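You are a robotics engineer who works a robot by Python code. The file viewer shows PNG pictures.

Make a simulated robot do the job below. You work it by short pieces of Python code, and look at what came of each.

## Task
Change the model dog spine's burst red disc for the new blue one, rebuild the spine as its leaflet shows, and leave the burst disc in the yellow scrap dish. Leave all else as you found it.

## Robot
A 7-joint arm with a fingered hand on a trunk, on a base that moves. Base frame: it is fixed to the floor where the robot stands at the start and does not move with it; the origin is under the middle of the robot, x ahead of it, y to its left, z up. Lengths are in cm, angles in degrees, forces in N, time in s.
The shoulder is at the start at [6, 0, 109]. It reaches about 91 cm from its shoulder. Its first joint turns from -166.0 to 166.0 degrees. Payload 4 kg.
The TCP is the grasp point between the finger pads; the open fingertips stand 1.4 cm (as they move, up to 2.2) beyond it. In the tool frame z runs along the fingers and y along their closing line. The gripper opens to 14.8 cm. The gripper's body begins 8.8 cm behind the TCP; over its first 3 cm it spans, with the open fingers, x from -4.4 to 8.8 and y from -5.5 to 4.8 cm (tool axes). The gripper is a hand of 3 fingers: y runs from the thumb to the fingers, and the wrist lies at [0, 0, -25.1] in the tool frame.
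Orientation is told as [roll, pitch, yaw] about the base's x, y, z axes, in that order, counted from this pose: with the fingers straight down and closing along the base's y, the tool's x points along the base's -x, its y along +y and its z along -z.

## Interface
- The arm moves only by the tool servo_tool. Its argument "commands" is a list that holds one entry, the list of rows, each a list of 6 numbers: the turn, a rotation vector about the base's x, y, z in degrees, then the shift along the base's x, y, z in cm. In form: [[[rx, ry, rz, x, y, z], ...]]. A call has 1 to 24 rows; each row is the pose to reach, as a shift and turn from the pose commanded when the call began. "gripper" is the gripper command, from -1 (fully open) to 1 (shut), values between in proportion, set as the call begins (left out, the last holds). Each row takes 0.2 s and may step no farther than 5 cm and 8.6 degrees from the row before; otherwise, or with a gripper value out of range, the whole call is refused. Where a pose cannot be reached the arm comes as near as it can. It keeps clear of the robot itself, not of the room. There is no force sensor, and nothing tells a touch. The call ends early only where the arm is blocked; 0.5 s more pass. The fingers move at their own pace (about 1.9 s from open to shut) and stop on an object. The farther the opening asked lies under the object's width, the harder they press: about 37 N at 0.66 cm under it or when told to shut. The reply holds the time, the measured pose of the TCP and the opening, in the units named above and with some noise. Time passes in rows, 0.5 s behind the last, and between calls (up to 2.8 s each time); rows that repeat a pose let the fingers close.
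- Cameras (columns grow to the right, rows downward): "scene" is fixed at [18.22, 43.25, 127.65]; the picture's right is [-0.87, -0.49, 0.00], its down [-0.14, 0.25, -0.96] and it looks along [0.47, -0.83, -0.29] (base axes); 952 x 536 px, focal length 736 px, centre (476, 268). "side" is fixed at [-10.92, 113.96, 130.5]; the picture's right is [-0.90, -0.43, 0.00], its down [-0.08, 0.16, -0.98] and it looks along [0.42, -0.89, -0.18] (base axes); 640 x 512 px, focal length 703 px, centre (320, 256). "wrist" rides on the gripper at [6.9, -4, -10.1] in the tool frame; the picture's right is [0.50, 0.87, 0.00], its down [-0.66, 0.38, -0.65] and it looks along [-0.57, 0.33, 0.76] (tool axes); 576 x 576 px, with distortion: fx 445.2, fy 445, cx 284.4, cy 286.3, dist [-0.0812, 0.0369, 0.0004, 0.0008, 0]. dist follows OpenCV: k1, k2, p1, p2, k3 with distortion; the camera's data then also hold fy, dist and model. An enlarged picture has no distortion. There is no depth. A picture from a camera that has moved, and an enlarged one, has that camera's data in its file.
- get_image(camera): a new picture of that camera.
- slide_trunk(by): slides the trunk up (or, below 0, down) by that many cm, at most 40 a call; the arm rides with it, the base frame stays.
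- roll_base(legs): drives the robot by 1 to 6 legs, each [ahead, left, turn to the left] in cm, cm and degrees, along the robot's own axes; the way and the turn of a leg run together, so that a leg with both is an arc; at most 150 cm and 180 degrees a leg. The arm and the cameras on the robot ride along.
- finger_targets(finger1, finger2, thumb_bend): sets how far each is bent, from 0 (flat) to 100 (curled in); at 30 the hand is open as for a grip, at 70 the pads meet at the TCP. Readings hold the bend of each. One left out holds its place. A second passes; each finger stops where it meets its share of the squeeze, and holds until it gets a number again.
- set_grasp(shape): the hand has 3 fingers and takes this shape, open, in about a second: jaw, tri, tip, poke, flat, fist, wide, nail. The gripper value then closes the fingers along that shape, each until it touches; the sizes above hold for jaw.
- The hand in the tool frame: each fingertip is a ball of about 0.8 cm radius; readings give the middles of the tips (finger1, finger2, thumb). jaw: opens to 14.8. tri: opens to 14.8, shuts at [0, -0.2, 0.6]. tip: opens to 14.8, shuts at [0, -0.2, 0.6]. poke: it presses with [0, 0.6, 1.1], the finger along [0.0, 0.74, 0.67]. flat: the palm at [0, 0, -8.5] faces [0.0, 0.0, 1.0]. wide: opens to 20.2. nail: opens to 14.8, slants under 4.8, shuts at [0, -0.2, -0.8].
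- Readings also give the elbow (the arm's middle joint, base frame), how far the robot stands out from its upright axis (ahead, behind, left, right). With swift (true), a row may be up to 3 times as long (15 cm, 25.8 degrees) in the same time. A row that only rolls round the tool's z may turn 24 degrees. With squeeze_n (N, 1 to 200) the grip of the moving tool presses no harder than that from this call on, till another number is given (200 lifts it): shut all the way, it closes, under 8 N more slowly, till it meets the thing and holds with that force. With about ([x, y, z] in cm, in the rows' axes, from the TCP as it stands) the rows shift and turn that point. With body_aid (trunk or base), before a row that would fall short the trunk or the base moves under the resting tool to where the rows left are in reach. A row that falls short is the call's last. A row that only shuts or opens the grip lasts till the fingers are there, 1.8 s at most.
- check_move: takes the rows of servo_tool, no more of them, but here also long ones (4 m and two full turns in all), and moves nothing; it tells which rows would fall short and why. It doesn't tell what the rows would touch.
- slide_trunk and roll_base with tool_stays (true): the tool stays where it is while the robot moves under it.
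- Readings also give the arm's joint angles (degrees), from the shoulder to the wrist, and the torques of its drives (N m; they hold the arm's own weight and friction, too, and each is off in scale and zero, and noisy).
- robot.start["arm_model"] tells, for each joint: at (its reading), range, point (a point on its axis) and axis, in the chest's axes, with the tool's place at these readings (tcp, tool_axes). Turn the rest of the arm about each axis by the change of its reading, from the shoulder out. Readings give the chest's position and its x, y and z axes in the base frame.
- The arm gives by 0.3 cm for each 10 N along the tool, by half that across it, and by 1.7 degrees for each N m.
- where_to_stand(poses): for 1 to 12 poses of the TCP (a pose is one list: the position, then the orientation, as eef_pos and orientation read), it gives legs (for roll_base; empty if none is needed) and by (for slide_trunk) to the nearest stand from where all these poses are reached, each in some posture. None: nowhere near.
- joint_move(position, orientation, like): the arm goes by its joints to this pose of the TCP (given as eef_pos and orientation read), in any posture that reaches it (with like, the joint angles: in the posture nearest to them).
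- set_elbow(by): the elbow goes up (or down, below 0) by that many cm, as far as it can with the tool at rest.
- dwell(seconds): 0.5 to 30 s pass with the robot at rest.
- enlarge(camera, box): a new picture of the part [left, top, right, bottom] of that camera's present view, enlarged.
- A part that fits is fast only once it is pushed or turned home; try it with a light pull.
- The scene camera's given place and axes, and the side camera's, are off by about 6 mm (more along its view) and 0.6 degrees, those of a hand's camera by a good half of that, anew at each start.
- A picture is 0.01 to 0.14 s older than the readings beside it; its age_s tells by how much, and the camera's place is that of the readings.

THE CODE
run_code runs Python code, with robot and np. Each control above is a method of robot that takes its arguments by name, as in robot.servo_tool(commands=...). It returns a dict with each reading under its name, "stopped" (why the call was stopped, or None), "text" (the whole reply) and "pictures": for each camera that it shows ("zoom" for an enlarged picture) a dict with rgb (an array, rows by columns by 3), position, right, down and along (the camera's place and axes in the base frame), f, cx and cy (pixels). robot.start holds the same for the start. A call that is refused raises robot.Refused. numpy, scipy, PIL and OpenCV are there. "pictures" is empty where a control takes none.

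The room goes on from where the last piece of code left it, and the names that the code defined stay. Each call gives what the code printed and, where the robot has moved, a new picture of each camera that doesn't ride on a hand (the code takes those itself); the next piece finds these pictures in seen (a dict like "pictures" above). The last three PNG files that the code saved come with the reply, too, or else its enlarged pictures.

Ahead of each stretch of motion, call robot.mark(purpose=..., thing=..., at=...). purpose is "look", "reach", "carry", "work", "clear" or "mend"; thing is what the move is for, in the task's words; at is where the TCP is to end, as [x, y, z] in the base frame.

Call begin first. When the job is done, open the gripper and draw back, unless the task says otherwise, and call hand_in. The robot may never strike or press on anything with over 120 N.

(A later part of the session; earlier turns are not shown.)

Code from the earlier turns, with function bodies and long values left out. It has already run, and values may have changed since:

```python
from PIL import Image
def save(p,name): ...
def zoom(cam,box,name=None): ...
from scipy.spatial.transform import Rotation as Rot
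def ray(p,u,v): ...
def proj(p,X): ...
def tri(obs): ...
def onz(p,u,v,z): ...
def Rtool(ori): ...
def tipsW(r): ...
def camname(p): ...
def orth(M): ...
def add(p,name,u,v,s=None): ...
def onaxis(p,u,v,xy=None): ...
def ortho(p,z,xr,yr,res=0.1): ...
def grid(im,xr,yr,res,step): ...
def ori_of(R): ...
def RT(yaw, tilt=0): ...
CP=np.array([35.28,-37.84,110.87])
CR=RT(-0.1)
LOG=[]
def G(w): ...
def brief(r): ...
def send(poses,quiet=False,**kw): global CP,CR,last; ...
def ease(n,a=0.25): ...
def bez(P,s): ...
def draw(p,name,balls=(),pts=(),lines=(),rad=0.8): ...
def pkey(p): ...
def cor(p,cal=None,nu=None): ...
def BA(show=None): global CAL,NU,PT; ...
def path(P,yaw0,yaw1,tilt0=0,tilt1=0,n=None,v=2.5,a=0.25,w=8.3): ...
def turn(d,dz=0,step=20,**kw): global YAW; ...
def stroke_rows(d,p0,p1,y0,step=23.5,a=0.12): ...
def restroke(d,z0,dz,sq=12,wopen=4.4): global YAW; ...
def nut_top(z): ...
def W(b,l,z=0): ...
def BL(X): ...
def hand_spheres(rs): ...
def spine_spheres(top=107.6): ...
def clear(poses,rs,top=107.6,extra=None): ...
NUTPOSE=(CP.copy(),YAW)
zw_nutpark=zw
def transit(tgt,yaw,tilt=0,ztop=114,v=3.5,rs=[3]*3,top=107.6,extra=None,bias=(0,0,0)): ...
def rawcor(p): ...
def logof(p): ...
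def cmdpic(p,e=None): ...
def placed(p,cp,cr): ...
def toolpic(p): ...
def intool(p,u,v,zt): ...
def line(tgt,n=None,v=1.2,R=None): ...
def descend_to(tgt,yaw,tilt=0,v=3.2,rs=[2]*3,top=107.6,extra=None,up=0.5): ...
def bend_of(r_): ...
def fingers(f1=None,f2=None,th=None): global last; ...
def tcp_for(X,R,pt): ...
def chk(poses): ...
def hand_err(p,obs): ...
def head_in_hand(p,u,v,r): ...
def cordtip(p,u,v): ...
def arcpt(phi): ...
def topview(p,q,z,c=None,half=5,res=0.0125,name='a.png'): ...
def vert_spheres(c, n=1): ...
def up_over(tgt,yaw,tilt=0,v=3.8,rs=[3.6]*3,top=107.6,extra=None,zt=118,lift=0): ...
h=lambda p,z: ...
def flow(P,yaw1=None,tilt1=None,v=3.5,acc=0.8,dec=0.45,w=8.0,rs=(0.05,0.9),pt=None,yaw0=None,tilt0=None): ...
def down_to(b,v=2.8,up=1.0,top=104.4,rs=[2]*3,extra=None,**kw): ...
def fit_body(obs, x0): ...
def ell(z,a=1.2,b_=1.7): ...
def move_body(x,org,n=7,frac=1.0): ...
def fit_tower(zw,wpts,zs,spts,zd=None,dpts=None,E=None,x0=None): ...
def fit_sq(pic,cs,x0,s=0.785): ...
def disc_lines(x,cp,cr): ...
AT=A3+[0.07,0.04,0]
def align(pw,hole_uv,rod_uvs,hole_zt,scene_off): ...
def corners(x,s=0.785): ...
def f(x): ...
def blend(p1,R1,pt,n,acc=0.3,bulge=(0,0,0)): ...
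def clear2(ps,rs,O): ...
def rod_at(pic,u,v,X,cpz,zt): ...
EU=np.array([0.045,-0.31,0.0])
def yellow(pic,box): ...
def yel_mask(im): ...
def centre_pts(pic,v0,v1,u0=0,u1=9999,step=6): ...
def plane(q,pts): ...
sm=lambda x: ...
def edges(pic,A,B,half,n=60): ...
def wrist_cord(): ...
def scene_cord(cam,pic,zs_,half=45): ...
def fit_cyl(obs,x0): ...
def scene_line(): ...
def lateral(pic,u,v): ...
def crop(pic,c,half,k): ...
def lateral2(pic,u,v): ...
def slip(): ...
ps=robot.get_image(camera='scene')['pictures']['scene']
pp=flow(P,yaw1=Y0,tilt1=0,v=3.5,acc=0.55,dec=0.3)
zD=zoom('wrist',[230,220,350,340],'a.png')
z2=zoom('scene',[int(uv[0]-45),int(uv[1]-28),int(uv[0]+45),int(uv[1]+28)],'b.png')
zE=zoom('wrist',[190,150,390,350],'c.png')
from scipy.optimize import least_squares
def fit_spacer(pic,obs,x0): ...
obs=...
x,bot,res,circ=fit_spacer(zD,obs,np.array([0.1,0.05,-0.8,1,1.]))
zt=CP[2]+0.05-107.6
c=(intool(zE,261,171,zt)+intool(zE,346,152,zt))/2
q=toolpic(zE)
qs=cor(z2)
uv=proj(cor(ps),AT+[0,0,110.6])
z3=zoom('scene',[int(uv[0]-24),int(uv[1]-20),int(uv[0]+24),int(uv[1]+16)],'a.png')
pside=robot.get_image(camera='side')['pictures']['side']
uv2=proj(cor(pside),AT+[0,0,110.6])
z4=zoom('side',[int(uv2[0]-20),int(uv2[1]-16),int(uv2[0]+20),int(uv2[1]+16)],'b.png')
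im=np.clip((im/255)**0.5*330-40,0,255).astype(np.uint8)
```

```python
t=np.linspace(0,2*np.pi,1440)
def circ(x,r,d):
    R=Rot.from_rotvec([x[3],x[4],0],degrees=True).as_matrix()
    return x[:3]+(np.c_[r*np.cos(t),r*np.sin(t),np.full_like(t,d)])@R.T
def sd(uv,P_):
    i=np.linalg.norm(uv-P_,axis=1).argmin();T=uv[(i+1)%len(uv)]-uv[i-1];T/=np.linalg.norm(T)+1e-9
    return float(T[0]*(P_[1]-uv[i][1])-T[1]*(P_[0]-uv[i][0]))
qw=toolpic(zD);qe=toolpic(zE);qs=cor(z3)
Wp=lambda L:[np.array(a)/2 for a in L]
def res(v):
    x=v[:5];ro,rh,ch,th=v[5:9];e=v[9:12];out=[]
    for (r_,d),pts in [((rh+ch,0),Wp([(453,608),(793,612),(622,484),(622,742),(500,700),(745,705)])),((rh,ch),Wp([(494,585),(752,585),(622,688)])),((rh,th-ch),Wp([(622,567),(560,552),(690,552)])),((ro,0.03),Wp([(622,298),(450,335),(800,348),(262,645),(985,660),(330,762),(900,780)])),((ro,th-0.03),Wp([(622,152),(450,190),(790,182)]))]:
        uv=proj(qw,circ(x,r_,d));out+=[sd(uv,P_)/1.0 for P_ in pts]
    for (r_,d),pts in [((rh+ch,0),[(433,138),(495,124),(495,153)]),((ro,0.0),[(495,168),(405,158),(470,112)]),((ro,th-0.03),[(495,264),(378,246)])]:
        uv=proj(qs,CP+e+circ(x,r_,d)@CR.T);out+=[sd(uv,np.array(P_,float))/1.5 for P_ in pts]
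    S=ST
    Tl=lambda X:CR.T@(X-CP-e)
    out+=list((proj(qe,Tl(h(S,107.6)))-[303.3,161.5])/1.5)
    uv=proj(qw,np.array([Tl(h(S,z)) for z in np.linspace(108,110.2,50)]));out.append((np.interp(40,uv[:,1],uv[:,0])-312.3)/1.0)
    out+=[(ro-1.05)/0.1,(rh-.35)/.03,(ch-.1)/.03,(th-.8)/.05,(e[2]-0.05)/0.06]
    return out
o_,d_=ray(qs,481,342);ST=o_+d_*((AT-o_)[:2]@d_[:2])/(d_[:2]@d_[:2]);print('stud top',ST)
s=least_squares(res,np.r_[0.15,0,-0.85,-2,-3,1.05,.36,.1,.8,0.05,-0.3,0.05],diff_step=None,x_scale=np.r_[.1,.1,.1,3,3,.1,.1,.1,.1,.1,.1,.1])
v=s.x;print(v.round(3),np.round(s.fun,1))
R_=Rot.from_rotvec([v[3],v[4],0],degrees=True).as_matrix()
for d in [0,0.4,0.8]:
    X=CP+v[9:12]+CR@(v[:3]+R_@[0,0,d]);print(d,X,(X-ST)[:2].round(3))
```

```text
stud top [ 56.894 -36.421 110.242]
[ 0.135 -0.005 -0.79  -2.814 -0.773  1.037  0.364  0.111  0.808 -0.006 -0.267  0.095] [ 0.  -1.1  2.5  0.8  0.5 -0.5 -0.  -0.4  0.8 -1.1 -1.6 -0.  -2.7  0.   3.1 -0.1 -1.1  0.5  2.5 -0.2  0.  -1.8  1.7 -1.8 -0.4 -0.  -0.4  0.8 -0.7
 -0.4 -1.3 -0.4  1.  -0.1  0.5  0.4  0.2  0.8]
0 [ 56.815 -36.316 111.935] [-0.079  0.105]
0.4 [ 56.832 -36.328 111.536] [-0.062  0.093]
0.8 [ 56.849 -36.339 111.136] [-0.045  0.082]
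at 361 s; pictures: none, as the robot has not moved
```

```python
for c,R,r_ in LOG[-14:]:
    T=np.array(r_['fingertips']);print(c.round(2),r_['gripper_width'],np.hypot(T[:,0],T[:,1]).round(2),T[:,2])
c0=CP+[0.04,-0.06,0]
zs=[110.8,110.5,110.25,110.0,109.75,109.45,109.15,108.9,108.7,108.6]
robot.mark(purpose='carry',thing='black spacer',at=[float(x) for x in h(c0,108.0)])
r=send([(h(c0,z),CR) for z in zs])
z3=zoom('scene',[int(uv[0]-40),int(uv[1]-10),int(uv[0]+40),int(uv[1]+40)],'a.png')
zE=zoom('wrist',[170,150,410,390],'b.png')
```

```text
[ 57.54 -36.28 127.96] 5.68 [1.64 1.67 6.08] [0.62 0.62 0.63]
[ 57.54 -36.28 121.56] 5.68 [1.64 1.67 6.08] [0.62 0.62 0.63]
[ 57.54 -36.28 115.16] 5.68 [1.64 1.67 6.08] [0.62 0.62 0.63]
[ 57.54 -36.28 108.37] 5.68 [1.64 1.67 6.08] [0.62 0.62 0.63]
[ 51.99 -12.31  82.2 ] 3.41 [2.34 2.54 2.52] [-0.79 -0.79 -0.8 ]
[ 51.95 -12.2   80.42] 3.41 [2.34 2.54 2.52] [-0.79 -0.79 -0.8 ]
[ 51.95 -12.2   80.3 ] 3.41 [2.34 2.54 2.52] [-0.79 -0.79 -0.8 ]
[ 51.95 -12.2   80.3 ] 1.67 [1.47 1.55 1.58] [-0.9  -0.94 -0.92]
[ 51.95 -12.2   80.3 ] 2.86 [2.19 2.29 2.3 ] [-0.73 -0.79 -0.79]
[ 51.95 -12.2   80.05] 2.95 [2.29 2.34 2.3 ] [-0.79 -0.85 -0.79]
[ 51.95 -12.2   79.91] 2.99 [2.29 2.34 2.3 ] [-0.79 -0.85 -0.79]
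[ 51.95 -12.2   79.91] 1.94 [1.7  1.77 1.7 ] [-0.74 -0.79 -0.85]
[ 51.95 -12.2   81.51] 1.89 [1.68 1.61 1.53] [-0.89 -0.85 -0.93]
[ 56.78 -36.18 111.05] 1.72 [1.5  1.59 1.68] [-0.88 -0.89 -0.79]
t 362.7 pos [56.88, -36.44, 108.72] err [ 0.057 -0.202  0.12 ] ori [0.1, -0.1, -108.6] rerr [-0.13 -0.06  0.  ] w 1.73 stopped None
   q [54.7, 33.3, 52.2, 78.7, -26.2, 80.4, 15.8] tq [0.27, -10.36, 2.61, -6.32, 0.07, -0.03, -0.05] bend [71.0, 71.0, 59.0] tips [[1.37, 0.87, -0.92], [-1.42, 0.72, -0.89], [-0.06, -1.59, -0.91]]
at 363 s; pictures: scene, side, a.png, b.png
```

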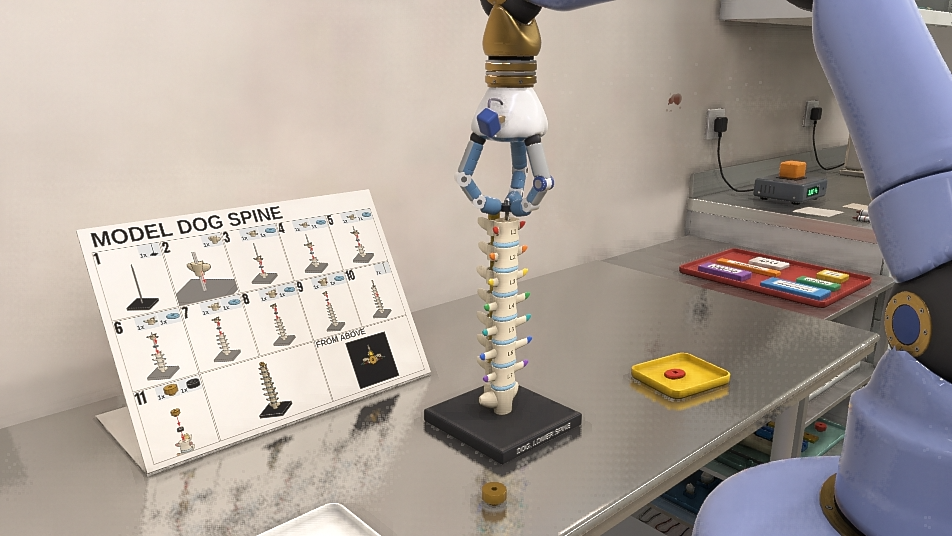

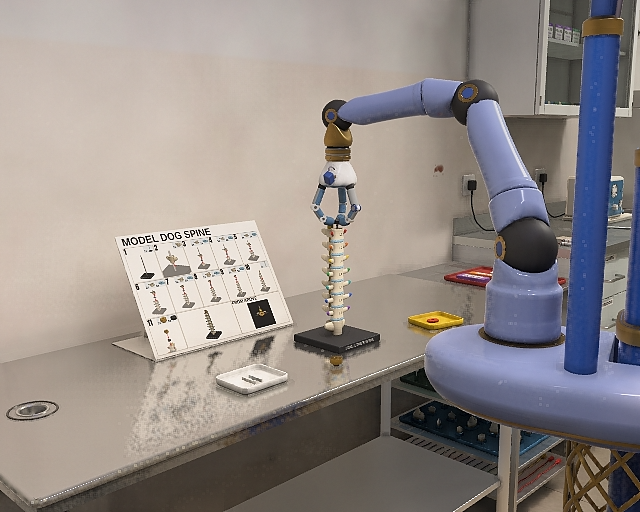

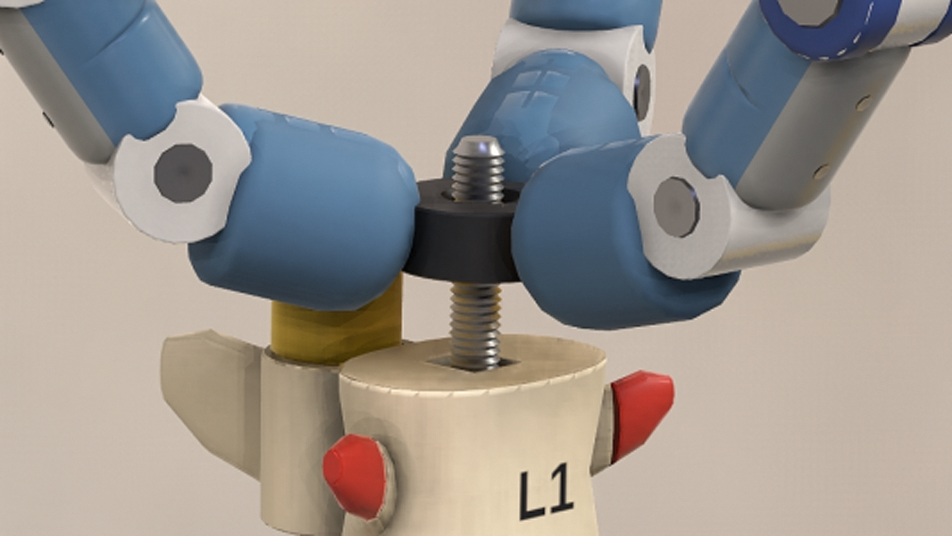

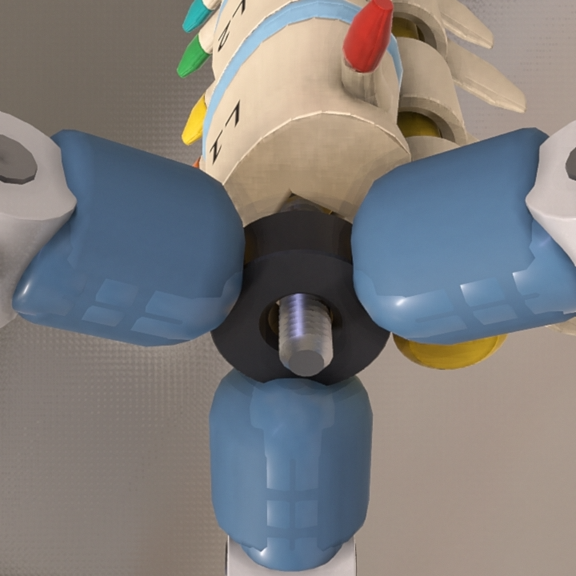

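```python
robot.mark(purpose='carry',thing='black spacer',at=[float(x) for x in h(c0,107.9)])
r=send([(h(c0,z),CR) for z in [108.35,108.1,107.95,107.9]])
z3=zoom('scene',[int(uv[0]-40),int(uv[1]-10),int(uv[0]+40),int(uv[1]+40)],'a.png')
robot.mark(purpose='clear',thing='black spacer',at=[float(x) for x in h(c0,107.9)])
r=send([(CP.copy(),CR)],gripper=G(3.1),squeeze_n=12)
z4=zoom('scene',[int(uv[0]-40),int(uv[1]-10),int(uv[0]+40),int(uv[1]+40)],'b.png')
zE=zoom('wrist',[170,150,410,390],'c.png')
```

```text
t 363.8 pos [56.93, -36.38, 107.84] err [ 0.107 -0.142 -0.06 ] ori [0.1, -0.1, -108.6] rerr [-0.13 -0.06  0.  ] w 1.73 stopped None
   q [54.6, 33.6, 51.9, 79.7, -26.4, 79.1, 16.0] tq [0.47, -10.16, 2.74, -6.44, 0.03, 0.04, -0.06] bend [71.0, 71.0, 59.0] tips [[1.37, 0.87, -0.92], [-1.42, 0.72, -0.89], [-0.06, -1.59, -0.91]]
t 365.1 pos [56.92, -36.38, 107.86] err [ 0.097 -0.142 -0.04 ] ori [0.1, -0.1, -108.6] rerr [-0.13 -0.06  0.  ] w 3.01 stopped None
   q [54.6, 33.6, 51.9, 79.7, -26.4, 79.2, 16.0] tq [-0.07, -10.35, 2.76, -6.66, 0.02, 0.11, -0.03] bend [67.0, 67.0, 55.0] tips [[1.97, 1.25, -0.77], [-1.99, 1.06, -0.87], [0.05, -2.3, -0.77]]
at 365 s; pictures: scene, side, a.png, b.png, c.png
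```

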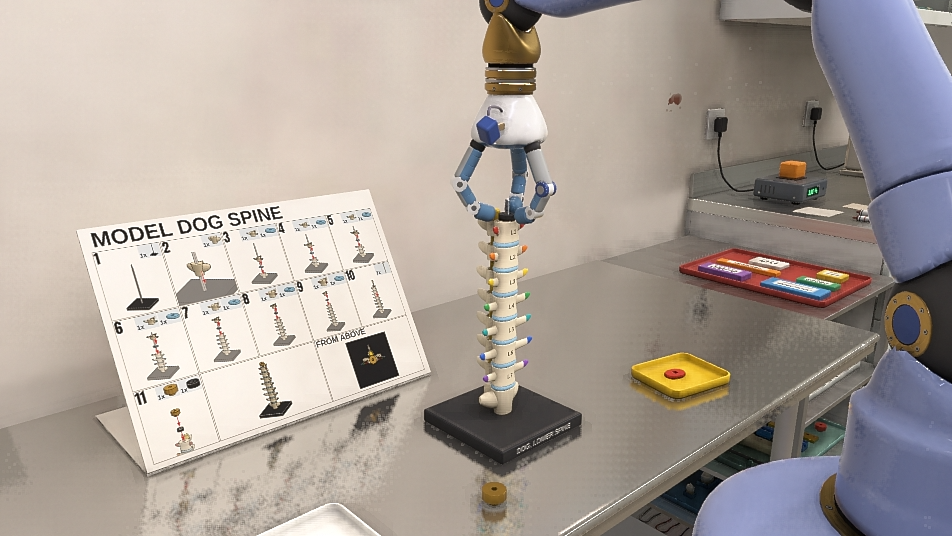

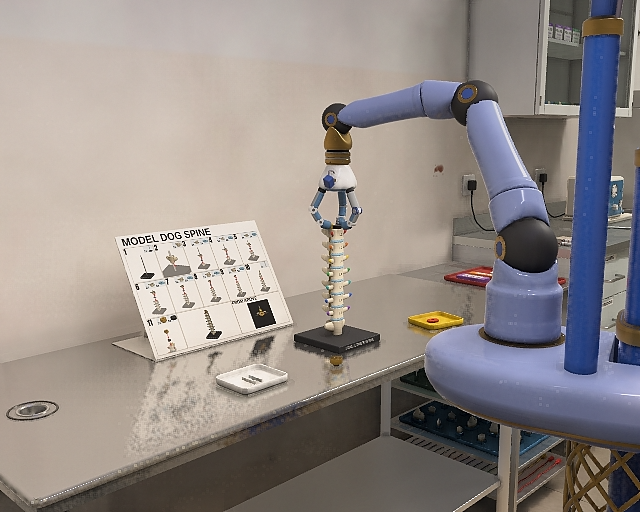

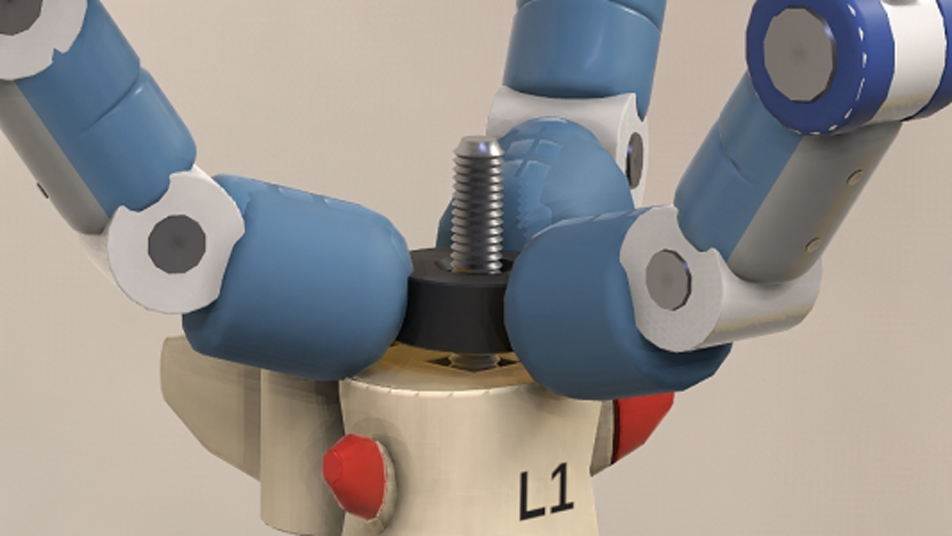

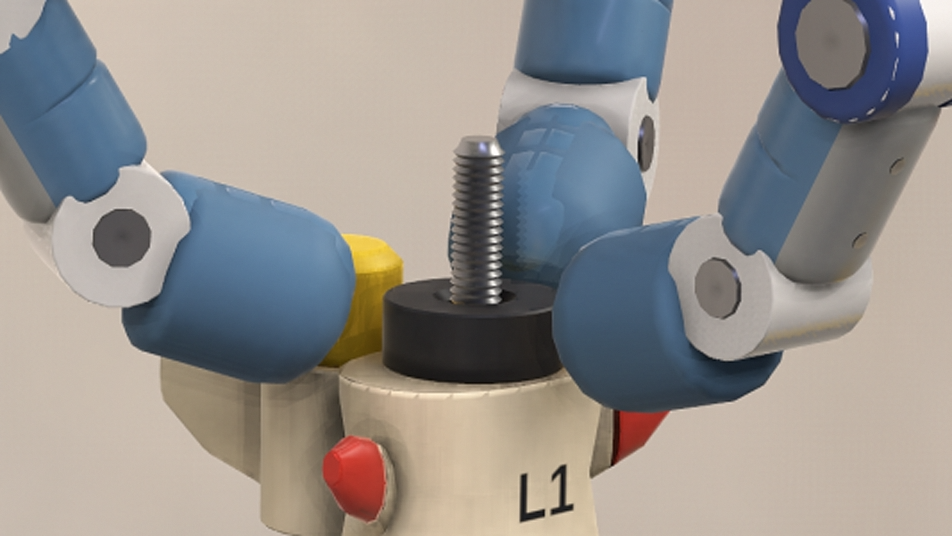

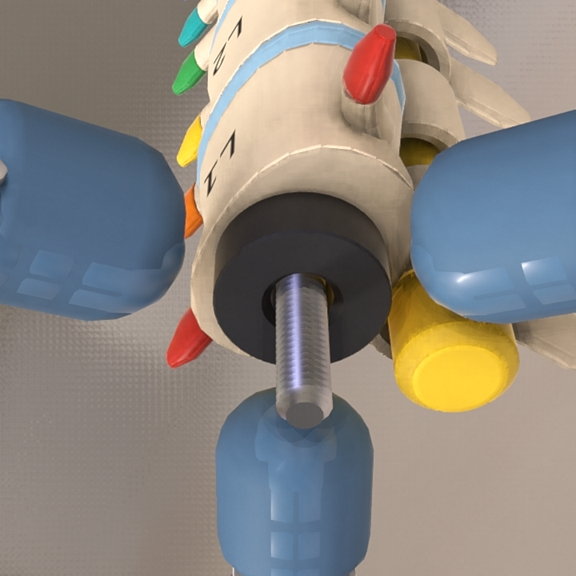

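```python
NP=NUTPOSE[0]
un=proj(cor(ps),h(NP,81.0));print(un)
zn=zoom('scene',[int(un[0]-36),int(un[1]-20),int(un[0]+36),int(un[1]+20)])
t_=np.linspace(0,2*np.pi,50)
ring=lambda c,r,z:np.c_[c[0]+r*np.cos(t_),c[1]+r*np.sin(t_),np.full(50,z)]
draw(zn,'a.png',lines=[ring(NP,1.4,81.75)],pts=[h(NP,81.75)])
save(zw_nutpark,'b.png')
a=CP.copy();b=h(NP,86.5)
P=[a,h(a,113),h(a,117),h(a+(b-a)*0.6,118),h(b,112),h(b,100),h(b,92),b]
pp=flow(P,yaw1=65,tilt1=0,v=3.5,acc=0.6,dec=0.45,w=8.3,rs=(0.12,0.99));print(len(pp))
print(np.array([x for x,_ in pp]).round(1))
o=clear(pp,[2.3,2.3,2.3])
chk(pp[1::2])
```

```text
[497.146 496.123]
28
[[ 56.8 -36.2 108.5]
 [ 56.8 -36.2 109.6]
 [ 56.7 -35.9 111.3]
 [ 56.2 -34.9 113.2]
 [ 55.3 -32.9 114.3]
 [ 54.4 -31.  114.5]
 [ 53.6 -29.3 114. ]
 [ 53.  -27.8 113.3]
 [ 52.4 -26.5 112.4]
 [ 51.9 -25.4 111.4]
 [ 51.4 -24.5 110.3]
 [ 51.1 -23.7 109. ]
 [ 50.7 -23.  107.8]
 [ 50.5 -22.3 106.5]
 [ 50.2 -21.8 105.1]
 [ 50.  -21.4 103.8]
 [ 49.8 -21.  102.4]
 [ 49.7 -20.7 100.9]
 [ 49.6 -20.4  99.4]
 [ 49.5 -20.2  97.8]
 [ 49.4 -20.   96.2]
 [ 49.3 -19.9  94.5]
 [ 49.3 -19.8  92.6]
 [ 49.3 -19.8  90.6]
 [ 49.3 -19.8  89. ]
 [ 49.3 -19.7  87.7]
 [ 49.3 -19.7  86.9]
 [ 49.3 -19.7  86.5]]
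clear spine [ 0.   0.8  0.7  1.6  3.   4.   4.9  5.8  6.6  7.   7.5  8.3  9.3 10.   9.7  9.2  8.8  8.4  8.1  7.9  7.8  7.7  7.9  7.4  6.5  6.   5.6  5.5] min over table 5.0
every row is in reach
fingertips at the last pose, as now bent (base frame): [[47.4, -21.2, 87.3], [49.2, -17.6, 87.3], [51.4, -20.8, 87.3]]
at 365 s; pictures: scene, side, a.png, b.png
```

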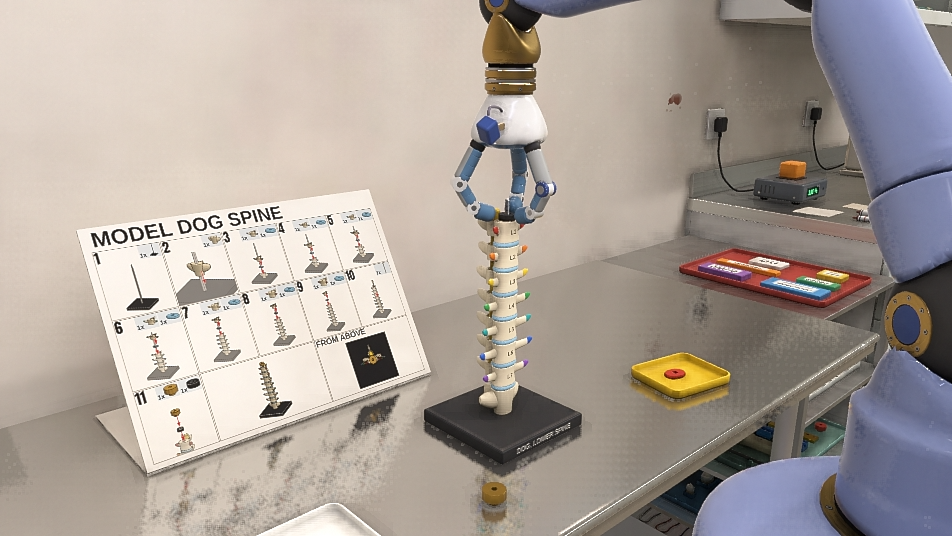

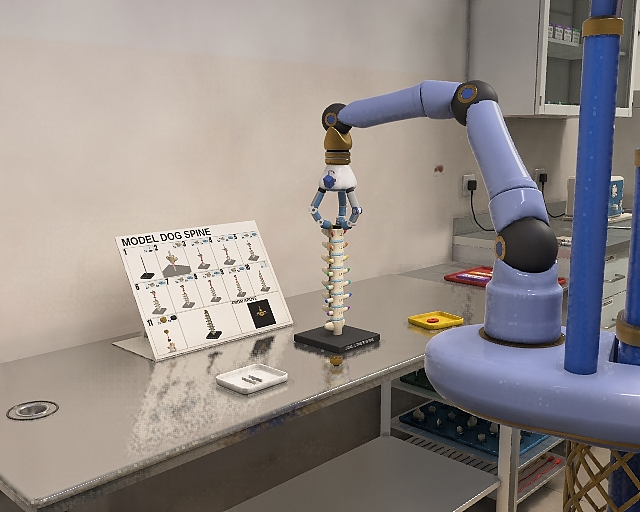

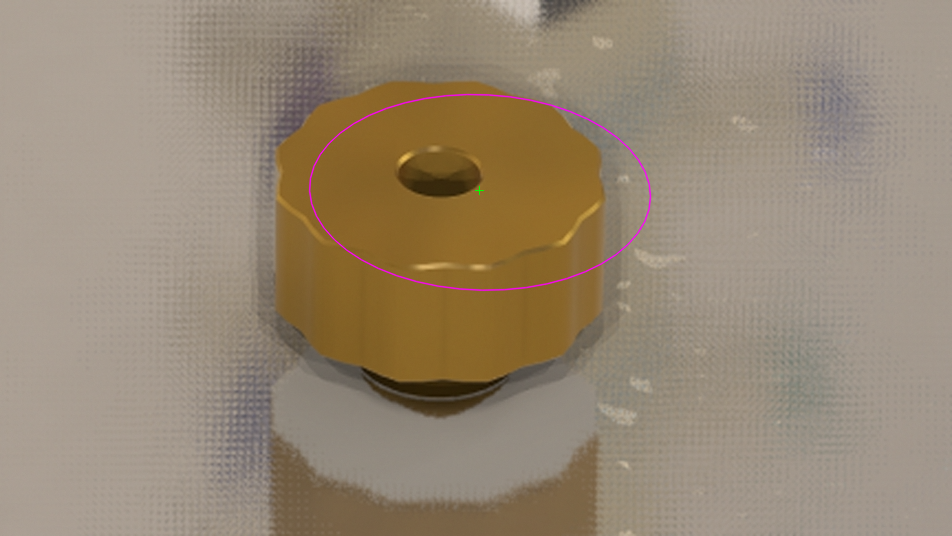

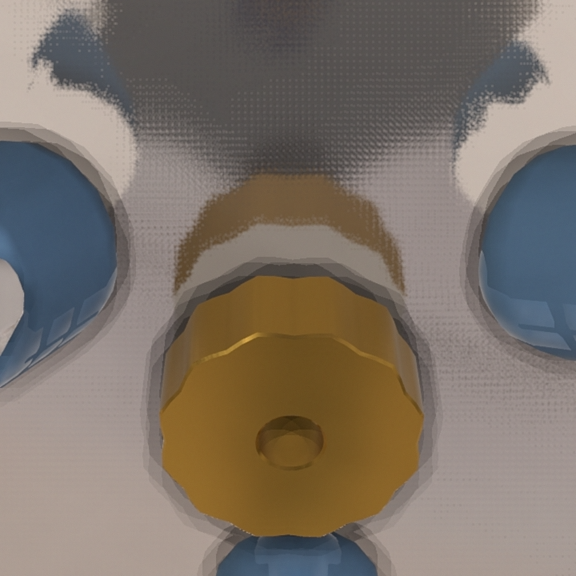

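```python
NP=onz(cor(zn),440,172,81.72)*0.5+h(NUTPOSE[0],81.72)*0.5;print(NP)
a=CP.copy();b=h(NP,89.0)
P=[a,h(a,113.5),h(a,117.5),h(a+(b-a)*0.6,118),h(b,112),h(b,100),h(b,94),b]
pp=flow(P,yaw1=30,tilt1=0,v=3.5,acc=0.6,dec=0.45,w=8.3,rs=(0.12,0.99));print(len(pp))
robot.mark(purpose='clear',thing='black spacer',at=[float(x) for x in pp[2][0]])
robot.mark(purpose='reach',thing='brass nut',at=[float(x) for x in h(NP,81.85)])
r=send(pp);YAW=30
last=robot.set_grasp(shape='jaw');brief(last)
zw=robot.get_image(camera='wrist')['pictures']['wrist'];save(zw,'a.png')
uw=proj(placed(zw,CP,CR),NP);print(uw)
zw2=zoom('wrist',[int(uw[0]-60),max(0,int(uw[1]-60)),int(uw[0]+60),max(0,int(uw[1]-60))+120],'b.png')
```

```text
[ 49.486 -19.806  81.72 ]
24
t 370.2 pos [49.47, -19.93, 88.9] err [-0.016 -0.124 -0.1  ] ori [0.1, 0.2, 30.1] rerr [-0.01  0.22  0.1 ] w 3.05 stopped None
   q [56.5, 49.3, 70.5, 119.5, -57.9, 57.3, -74.1] tq [0.32, -9.14, 4.86, -3.57, -0.03, -0.03, 0.0] bend [67.0, 67.0, 55.0] tips [[1.97, 1.12, -0.86], [-1.99, 1.06, -0.87], [-0.11, -2.4, -0.78]]
t 371.1 pos [49.47, -19.93, 88.93] err [-0.016 -0.124 -0.07 ] ori [0.0, 0.3, 30.1] rerr [-0.15  0.26  0.1 ] w 14.73 stopped None
   q [56.5, 49.2, 70.6, 119.5, -57.9, 57.4, -74.0] tq [0.07, -8.78, 4.55, -3.84, 0.0, 0.09, -0.05] bend [30.0, 31.0, 31.0] tips [[6.98, 3.97, 0.68], [-6.98, 3.96, 0.74], [-0.08, -8.17, 0.73]]
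[290.593 158.422]
at 371 s; pictures: scene, side, a.png, b.png
```

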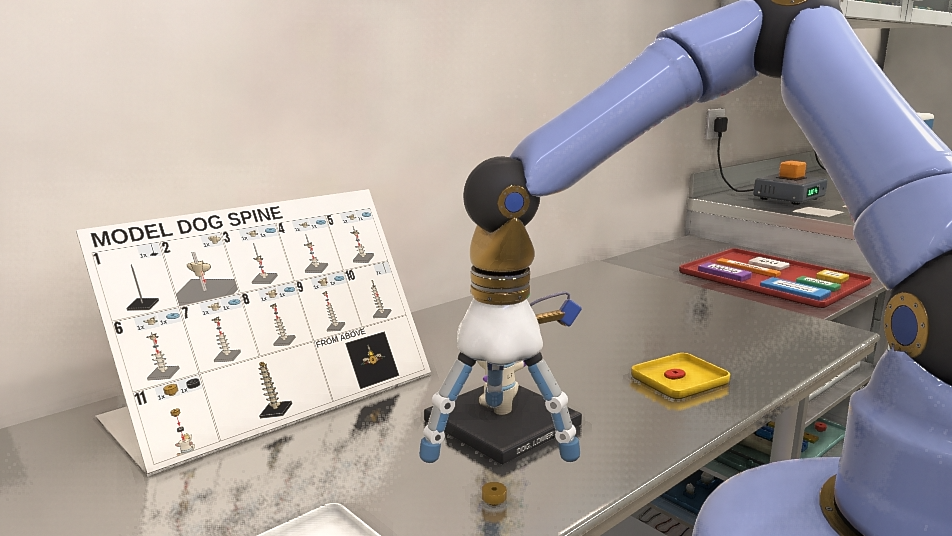

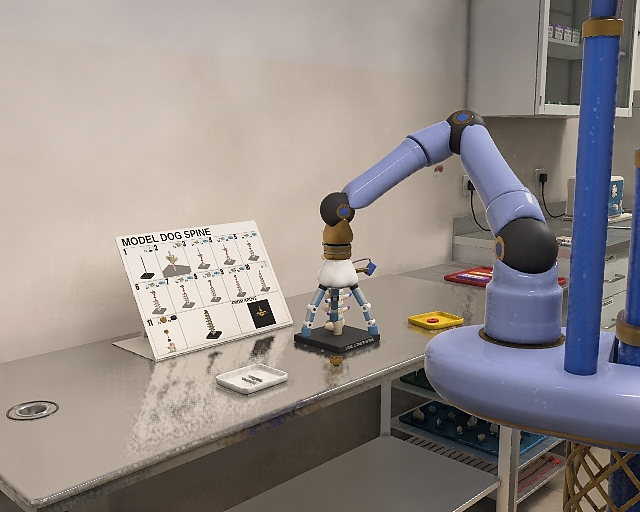

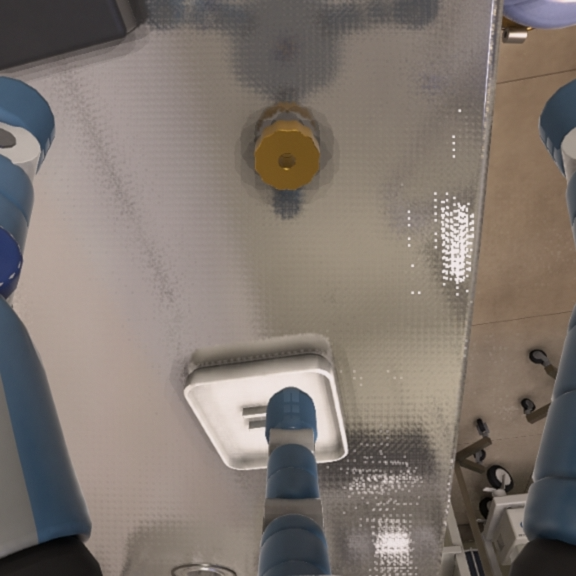

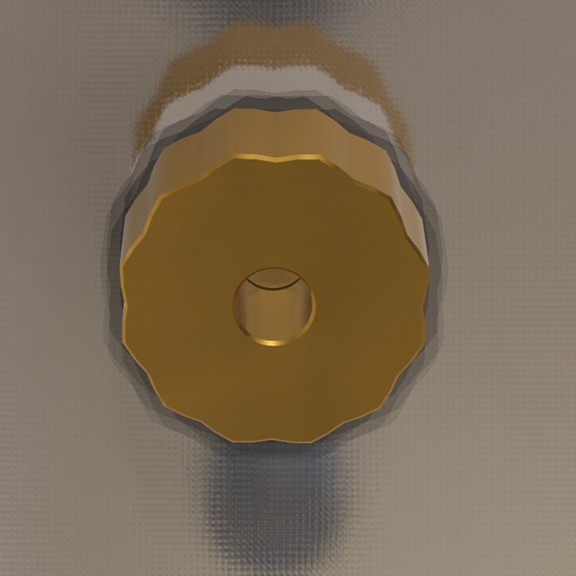

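```python
nt=intool(zw2,274,306,88.95-81.72);print(nt)
tg=h(CP+Rtool(last['orientation'])@nt,81.88);print(tg)
a=CP.copy()
P=[a,h(a+(tg-a)*0.5,87),h(tg,85),tg]
pp=flow(P,yaw1=60,tilt1=0,v=1.0,acc=0.15,dec=0.12,w=6,rs=(0.0,0.8));print(len(pp),np.array([x[2] for x,_ in pp]).round(1))
robot.mark(purpose='reach',thing='brass nut',at=[float(x) for x in tg])
r=send(pp,gripper=G(4.2),squeeze_n=12);YAW=60
zw3=zoom('wrist',[170,150,410,390],'a.png')
zn2=zoom('scene',[int(un[0]-54),int(un[1]-34),int(un[0]+54),int(un[1]+26)],'b.png')
print(intool(zw3,288,288,0.16))
```

```text
[-0.156 -0.077  7.23 ]
[ 49.627 -19.814  81.88 ]
12 [88.6 88.1 87.5 86.7 85.8 85.  84.2 83.5 82.9 82.5 82.1 81.9]
t 373.8 pos [49.72, -20.01, 81.91] err [ 0.093 -0.196  0.03 ] ori [0.1, -0.1, 60.2] rerr [0.14 0.04 0.2 ] w 4.24 stopped None
   q [52.8, 59.3, 64.3, 119.9, -71.5, 54.7, -96.2] tq [-0.26, -10.04, 5.04, -2.43, -0.05, -0.01, 0.04] bend [60.0, 60.0, 58.0] tips [[2.28, 1.41, 0.51], [-2.36, 1.37, 0.64], [0.0, -2.86, 0.52]]
[-0.157  0.023  0.16 ]
at 374 s; pictures: scene, side, a.png, b.png
```

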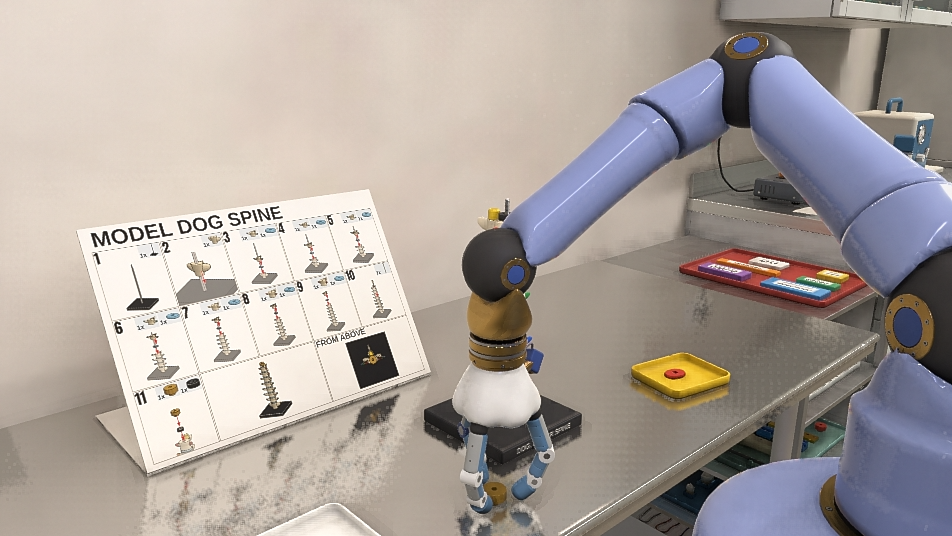

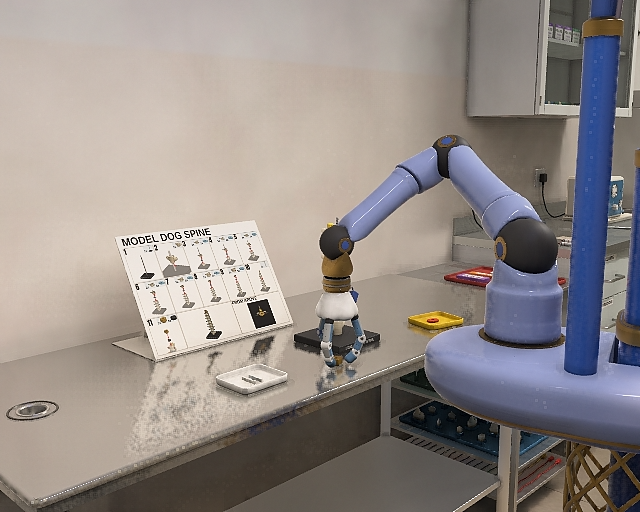

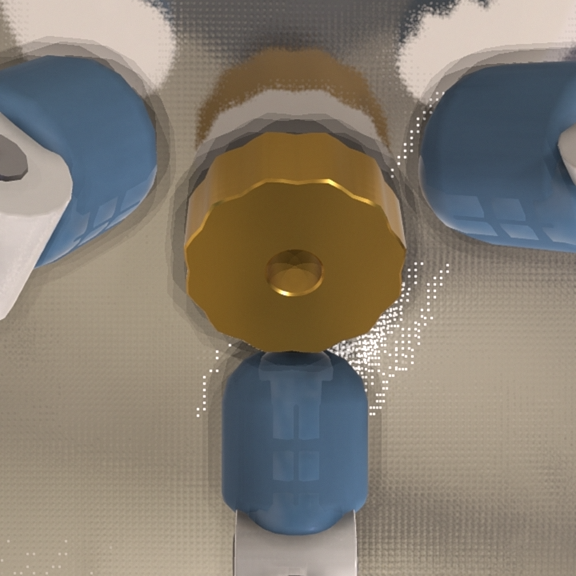

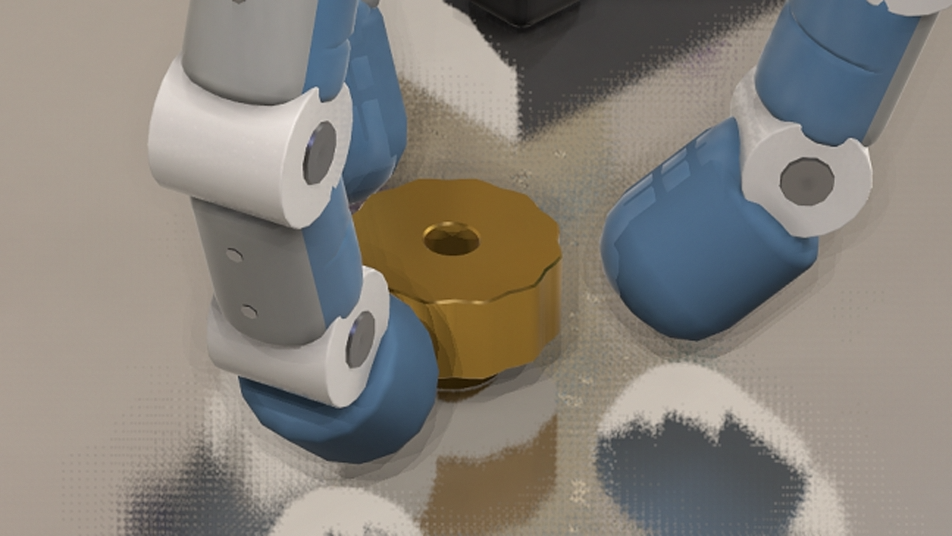

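```python
print(intool(zw3,295,272,0.19))
r=send([(CP.copy(),CR)],gripper=1,squeeze_n=12)
zg=zoom('wrist',[190,170,390,370],'a.png')
a=CP.copy();b=AT+[0,0,112.9]-EU
P=[a,h(a,90),h(a,108),h(a+(b-a)*0.1,120),h(a+(b-a)*0.9,120),h(b,118),h(b,116),b]
pp=flow(P,yaw1=60,tilt1=0,v=3.5,acc=0.55,dec=0.3);print(len(pp))
o=clear(pp,[2.2,2.2,2.2],extra=np.array([[0,0,1.0,1.5]]));chk(pp[:24])
print(np.array([x for x,_ in pp]).round(1))
```

```text
[ 0.079 -0.017  0.19 ]
t 375.0 pos [49.72, -20.01, 81.92] err [ 0.093 -0.196  0.04 ] ori [0.0, -0.1, 60.2] rerr [ 0.09 -0.05  0.2 ] w 2.42 stopped None
   q [52.8, 59.2, 64.3, 119.9, -71.6, 54.7, -96.1] tq [-0.31, -9.64, 4.93, -2.86, -0.05, 0.04, -0.01] bend [64.0, 64.0, 63.0] tips [[1.63, 0.98, 0.48], [-1.7, 1.03, 0.59], [0.02, -1.85, 0.65]]
22
clear spine [5.7 5.7 5.8 5.9 5.9 5.9 5.9 6.6 7.4 7.9 7.7 7.8 7.8 7.2 6.7 5.7 4.6 3.3 2.1 1.2 0.6 0.2] min over table -0.04
every row is in reach
fingertips at the last pose, as now bent (base frame): [[55.2, -37.2, 112.4], [56.9, -34.3, 112.3], [58.6, -37.2, 112.3]]
[[ 49.6 -19.8  82.5]
 [ 49.6 -19.8  83.6]
 [ 49.6 -19.8  85.2]
 [ 49.6 -19.9  87.4]
 [ 49.7 -19.9  90.1]
 [ 49.8 -20.1  93.4]
 [ 49.9 -20.4  96.8]
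 [ 50.1 -20.9 100.2]
 [ 50.4 -21.5 103.6]
 [ 50.8 -22.5 106.9]
 [ 51.4 -23.8 110. ]
 [ 52.1 -25.4 112.7]
 [ 52.9 -27.3 114.9]
 [ 53.8 -29.3 116.4]
 [ 54.7 -31.3 117.3]
 [ 55.6 -33.2 117.5]
 [ 56.3 -34.8 117. ]
 [ 56.7 -35.7 116. ]
 [ 56.8 -36.  114.8]
 [ 56.8 -36.1 113.9]
 [ 56.9 -36.1 113.2]
 [ 56.9 -36.1 112.9]]
at 375 s; pictures: scene, side, a.png
```

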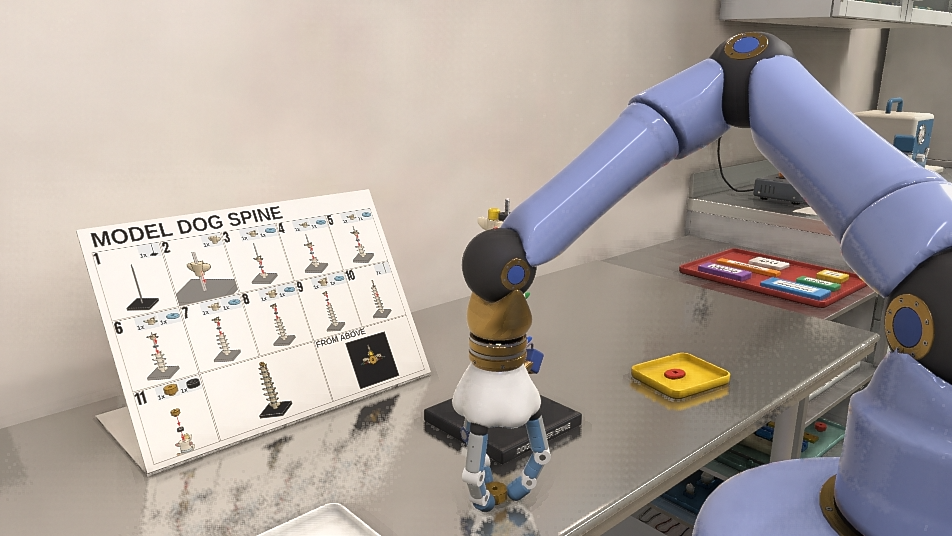

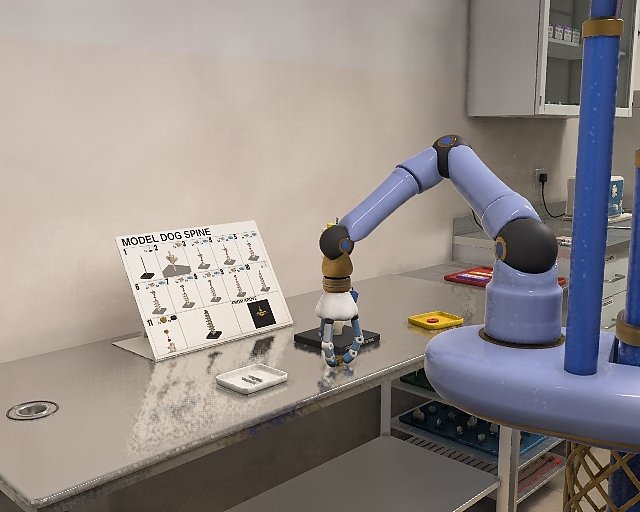

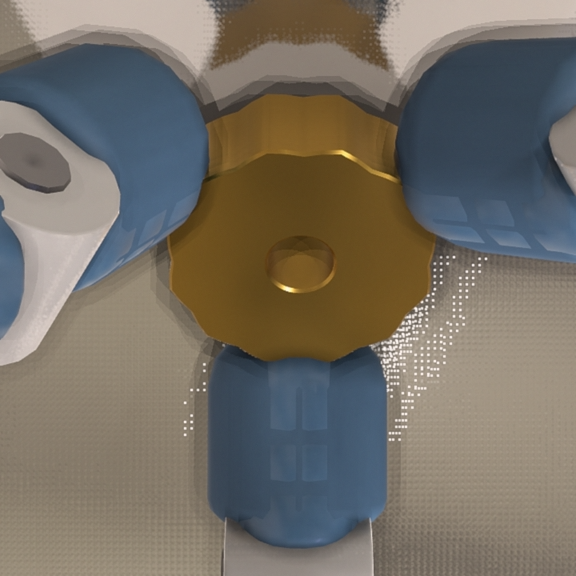

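```python
nc=intool(zg,300,264,0.19);print(nc)
b=tcp_for(AT+[0,0,112.9]-EU,RT(60),h(nc,0))
P=[a,h(a,90),h(a,108),h(a+(b-a)*0.1,120),h(a+(b-a)*0.9,120),h(b,118),h(b,116),b]
pp=flow(P,yaw1=60,tilt1=0,v=3.5,acc=0.55,dec=0.3)
robot.mark(purpose='carry',thing='brass nut',at=[float(x) for x in h(b,110.9)])
r=send(pp)
zD=zoom('wrist',[190,130,390,330],'a.png')
uv=proj(cor(ps),AT+[0,0,110.6]);
z3=zoom('scene',[int(uv[0]-36),int(uv[1]-22),int(uv[0]+36),int(uv[1]+24)],'b.png')
z4=zoom('side',[int(uv2[0]-20),int(uv2[1]-16),int(uv2[0]+20),int(uv2[1]+16)],'c.png')
```

```text
[ 0.143 -0.014  0.19 ]
t 379.7 pos [57.02, -36.3, 112.96] err [ 0.108 -0.321  0.06 ] ori [0.0, -0.1, 60.2] rerr [ 0.09 -0.05  0.2 ] w 2.49 stopped None
   q [62.8, 49.3, 86.1, 71.8, -50.0, 98.9, -139.3] tq [0.32, -10.75, 5.04, -4.64, -0.01, -0.02, 0.01] bend [64.0, 64.0, 63.0] tips [[1.63, 0.98, 0.48], [-1.7, 1.03, 0.59], [0.01, -1.97, 0.49]]
at 380 s; pictures: scene, side, a.png, b.png, c.png
```

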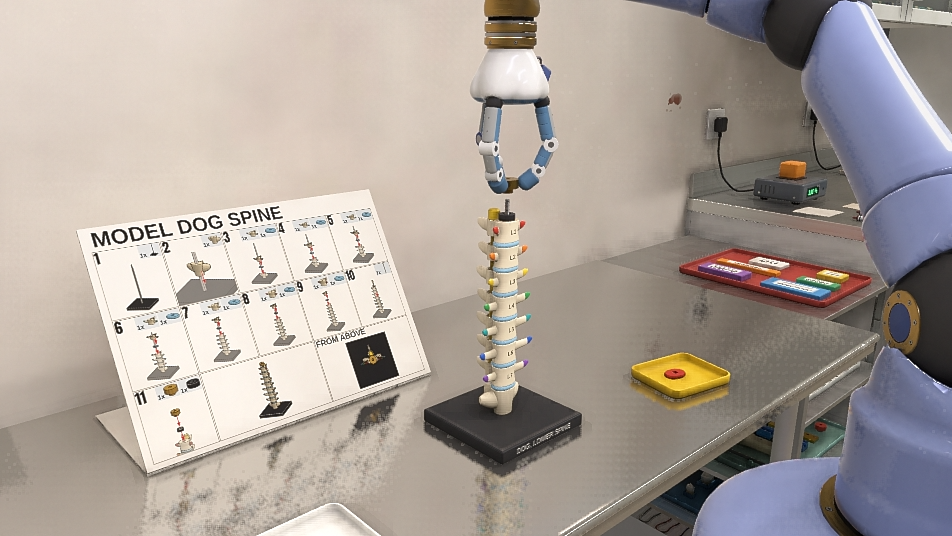

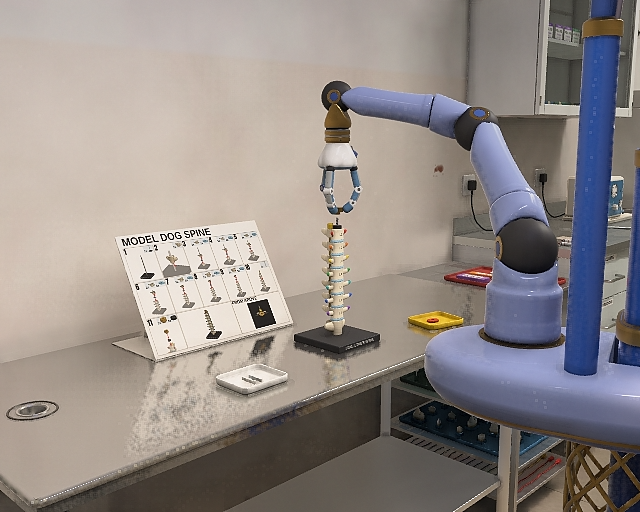

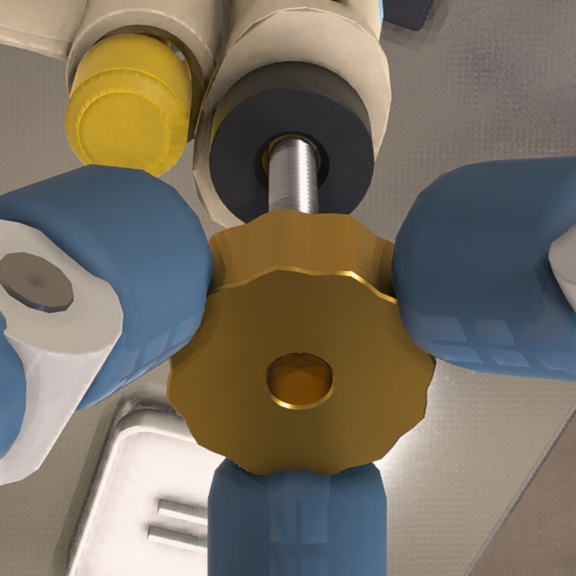

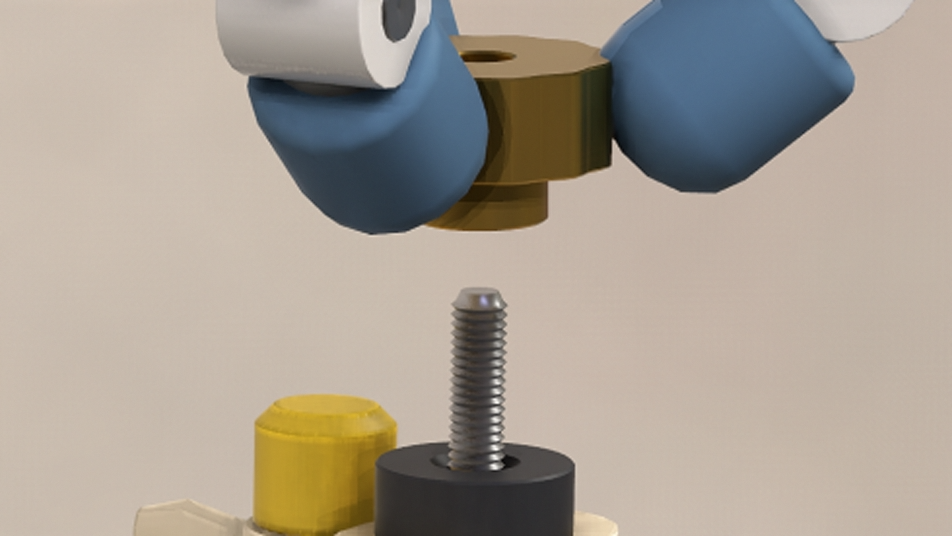

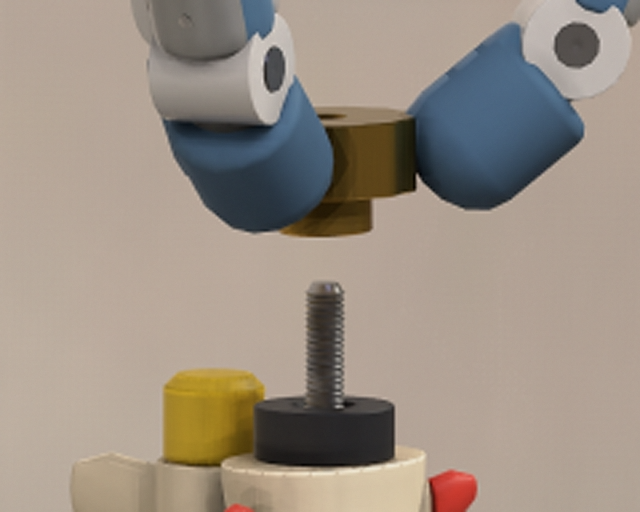

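```python
qs=cor(z3)
def atrod(q,u,v):
    o_,d_=ray(q,u,v);return o_+d_*((AT-o_)[:2]@d_[:2])/(d_[:2]@d_[:2])
st=atrod(qs,479.5,293);nt_=atrod(qs,485,56);nb=atrod(qs,480,218);sp=atrod(qs,476,461);print(st,nt_,nb,sp)
zT=CP[2]+0.06
n_t=intool(zD,300,380,zT-(nt_[2]-st[2]+110.22));s_t=intool(zD,293,160,zT-(sp[2]-st[2]+110.22));print(n_t,s_t)
print('nut - stud, world',CR@(n_t-s_t)*[1,1,0])
print(hand_err(zD,[(h(AT,108.42),293,160)]))
```

```text
[ 56.898 -36.419 110.22 ] [ 56.894 -36.421 112.707] [ 56.908 -36.414 111.011] [ 56.897 -36.42  108.433]
[0.101 0.013 0.253] [ 0.245 -0.114  4.527]
nut - stud, world [-0.038  0.189  0.   ]
[ 0.014 -0.226  0.135]
at 380 s; pictures: none, as the robot has not moved
```

```python
c0=CP+[0.04,-0.14,0]
r=send([(h(c0,z),CR) for z in [112.65,112.4,112.2,112.05,111.9,111.75,111.65]])
zD=zoom('wrist',[190,130,390,330],'a.png')
z3=zoom('scene',[int(uv[0]-36),int(uv[1]-16),int(uv[0]+36),int(uv[1]+30)],'b.png')
```

```text
t 381.4 pos [57.11, -36.3, 111.73] err [ 0.158 -0.181  0.08 ] ori [0.0, -0.2, 60.2] rerr [ 0.17 -0.1   0.2 ] w 2.49 stopped None
   q [63.3, 50.0, 85.6, 73.7, -50.3, 97.2, -138.8] tq [0.23, -10.75, 4.9, -4.49, 0.0, -0.08, -0.01] bend [64.0, 64.0, 63.0] tips [[1.63, 0.98, 0.48], [-1.7, 1.03, 0.59], [0.01, -1.97, 0.49]]
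at 381 s; pictures: scene, side, a.png, b.png
```

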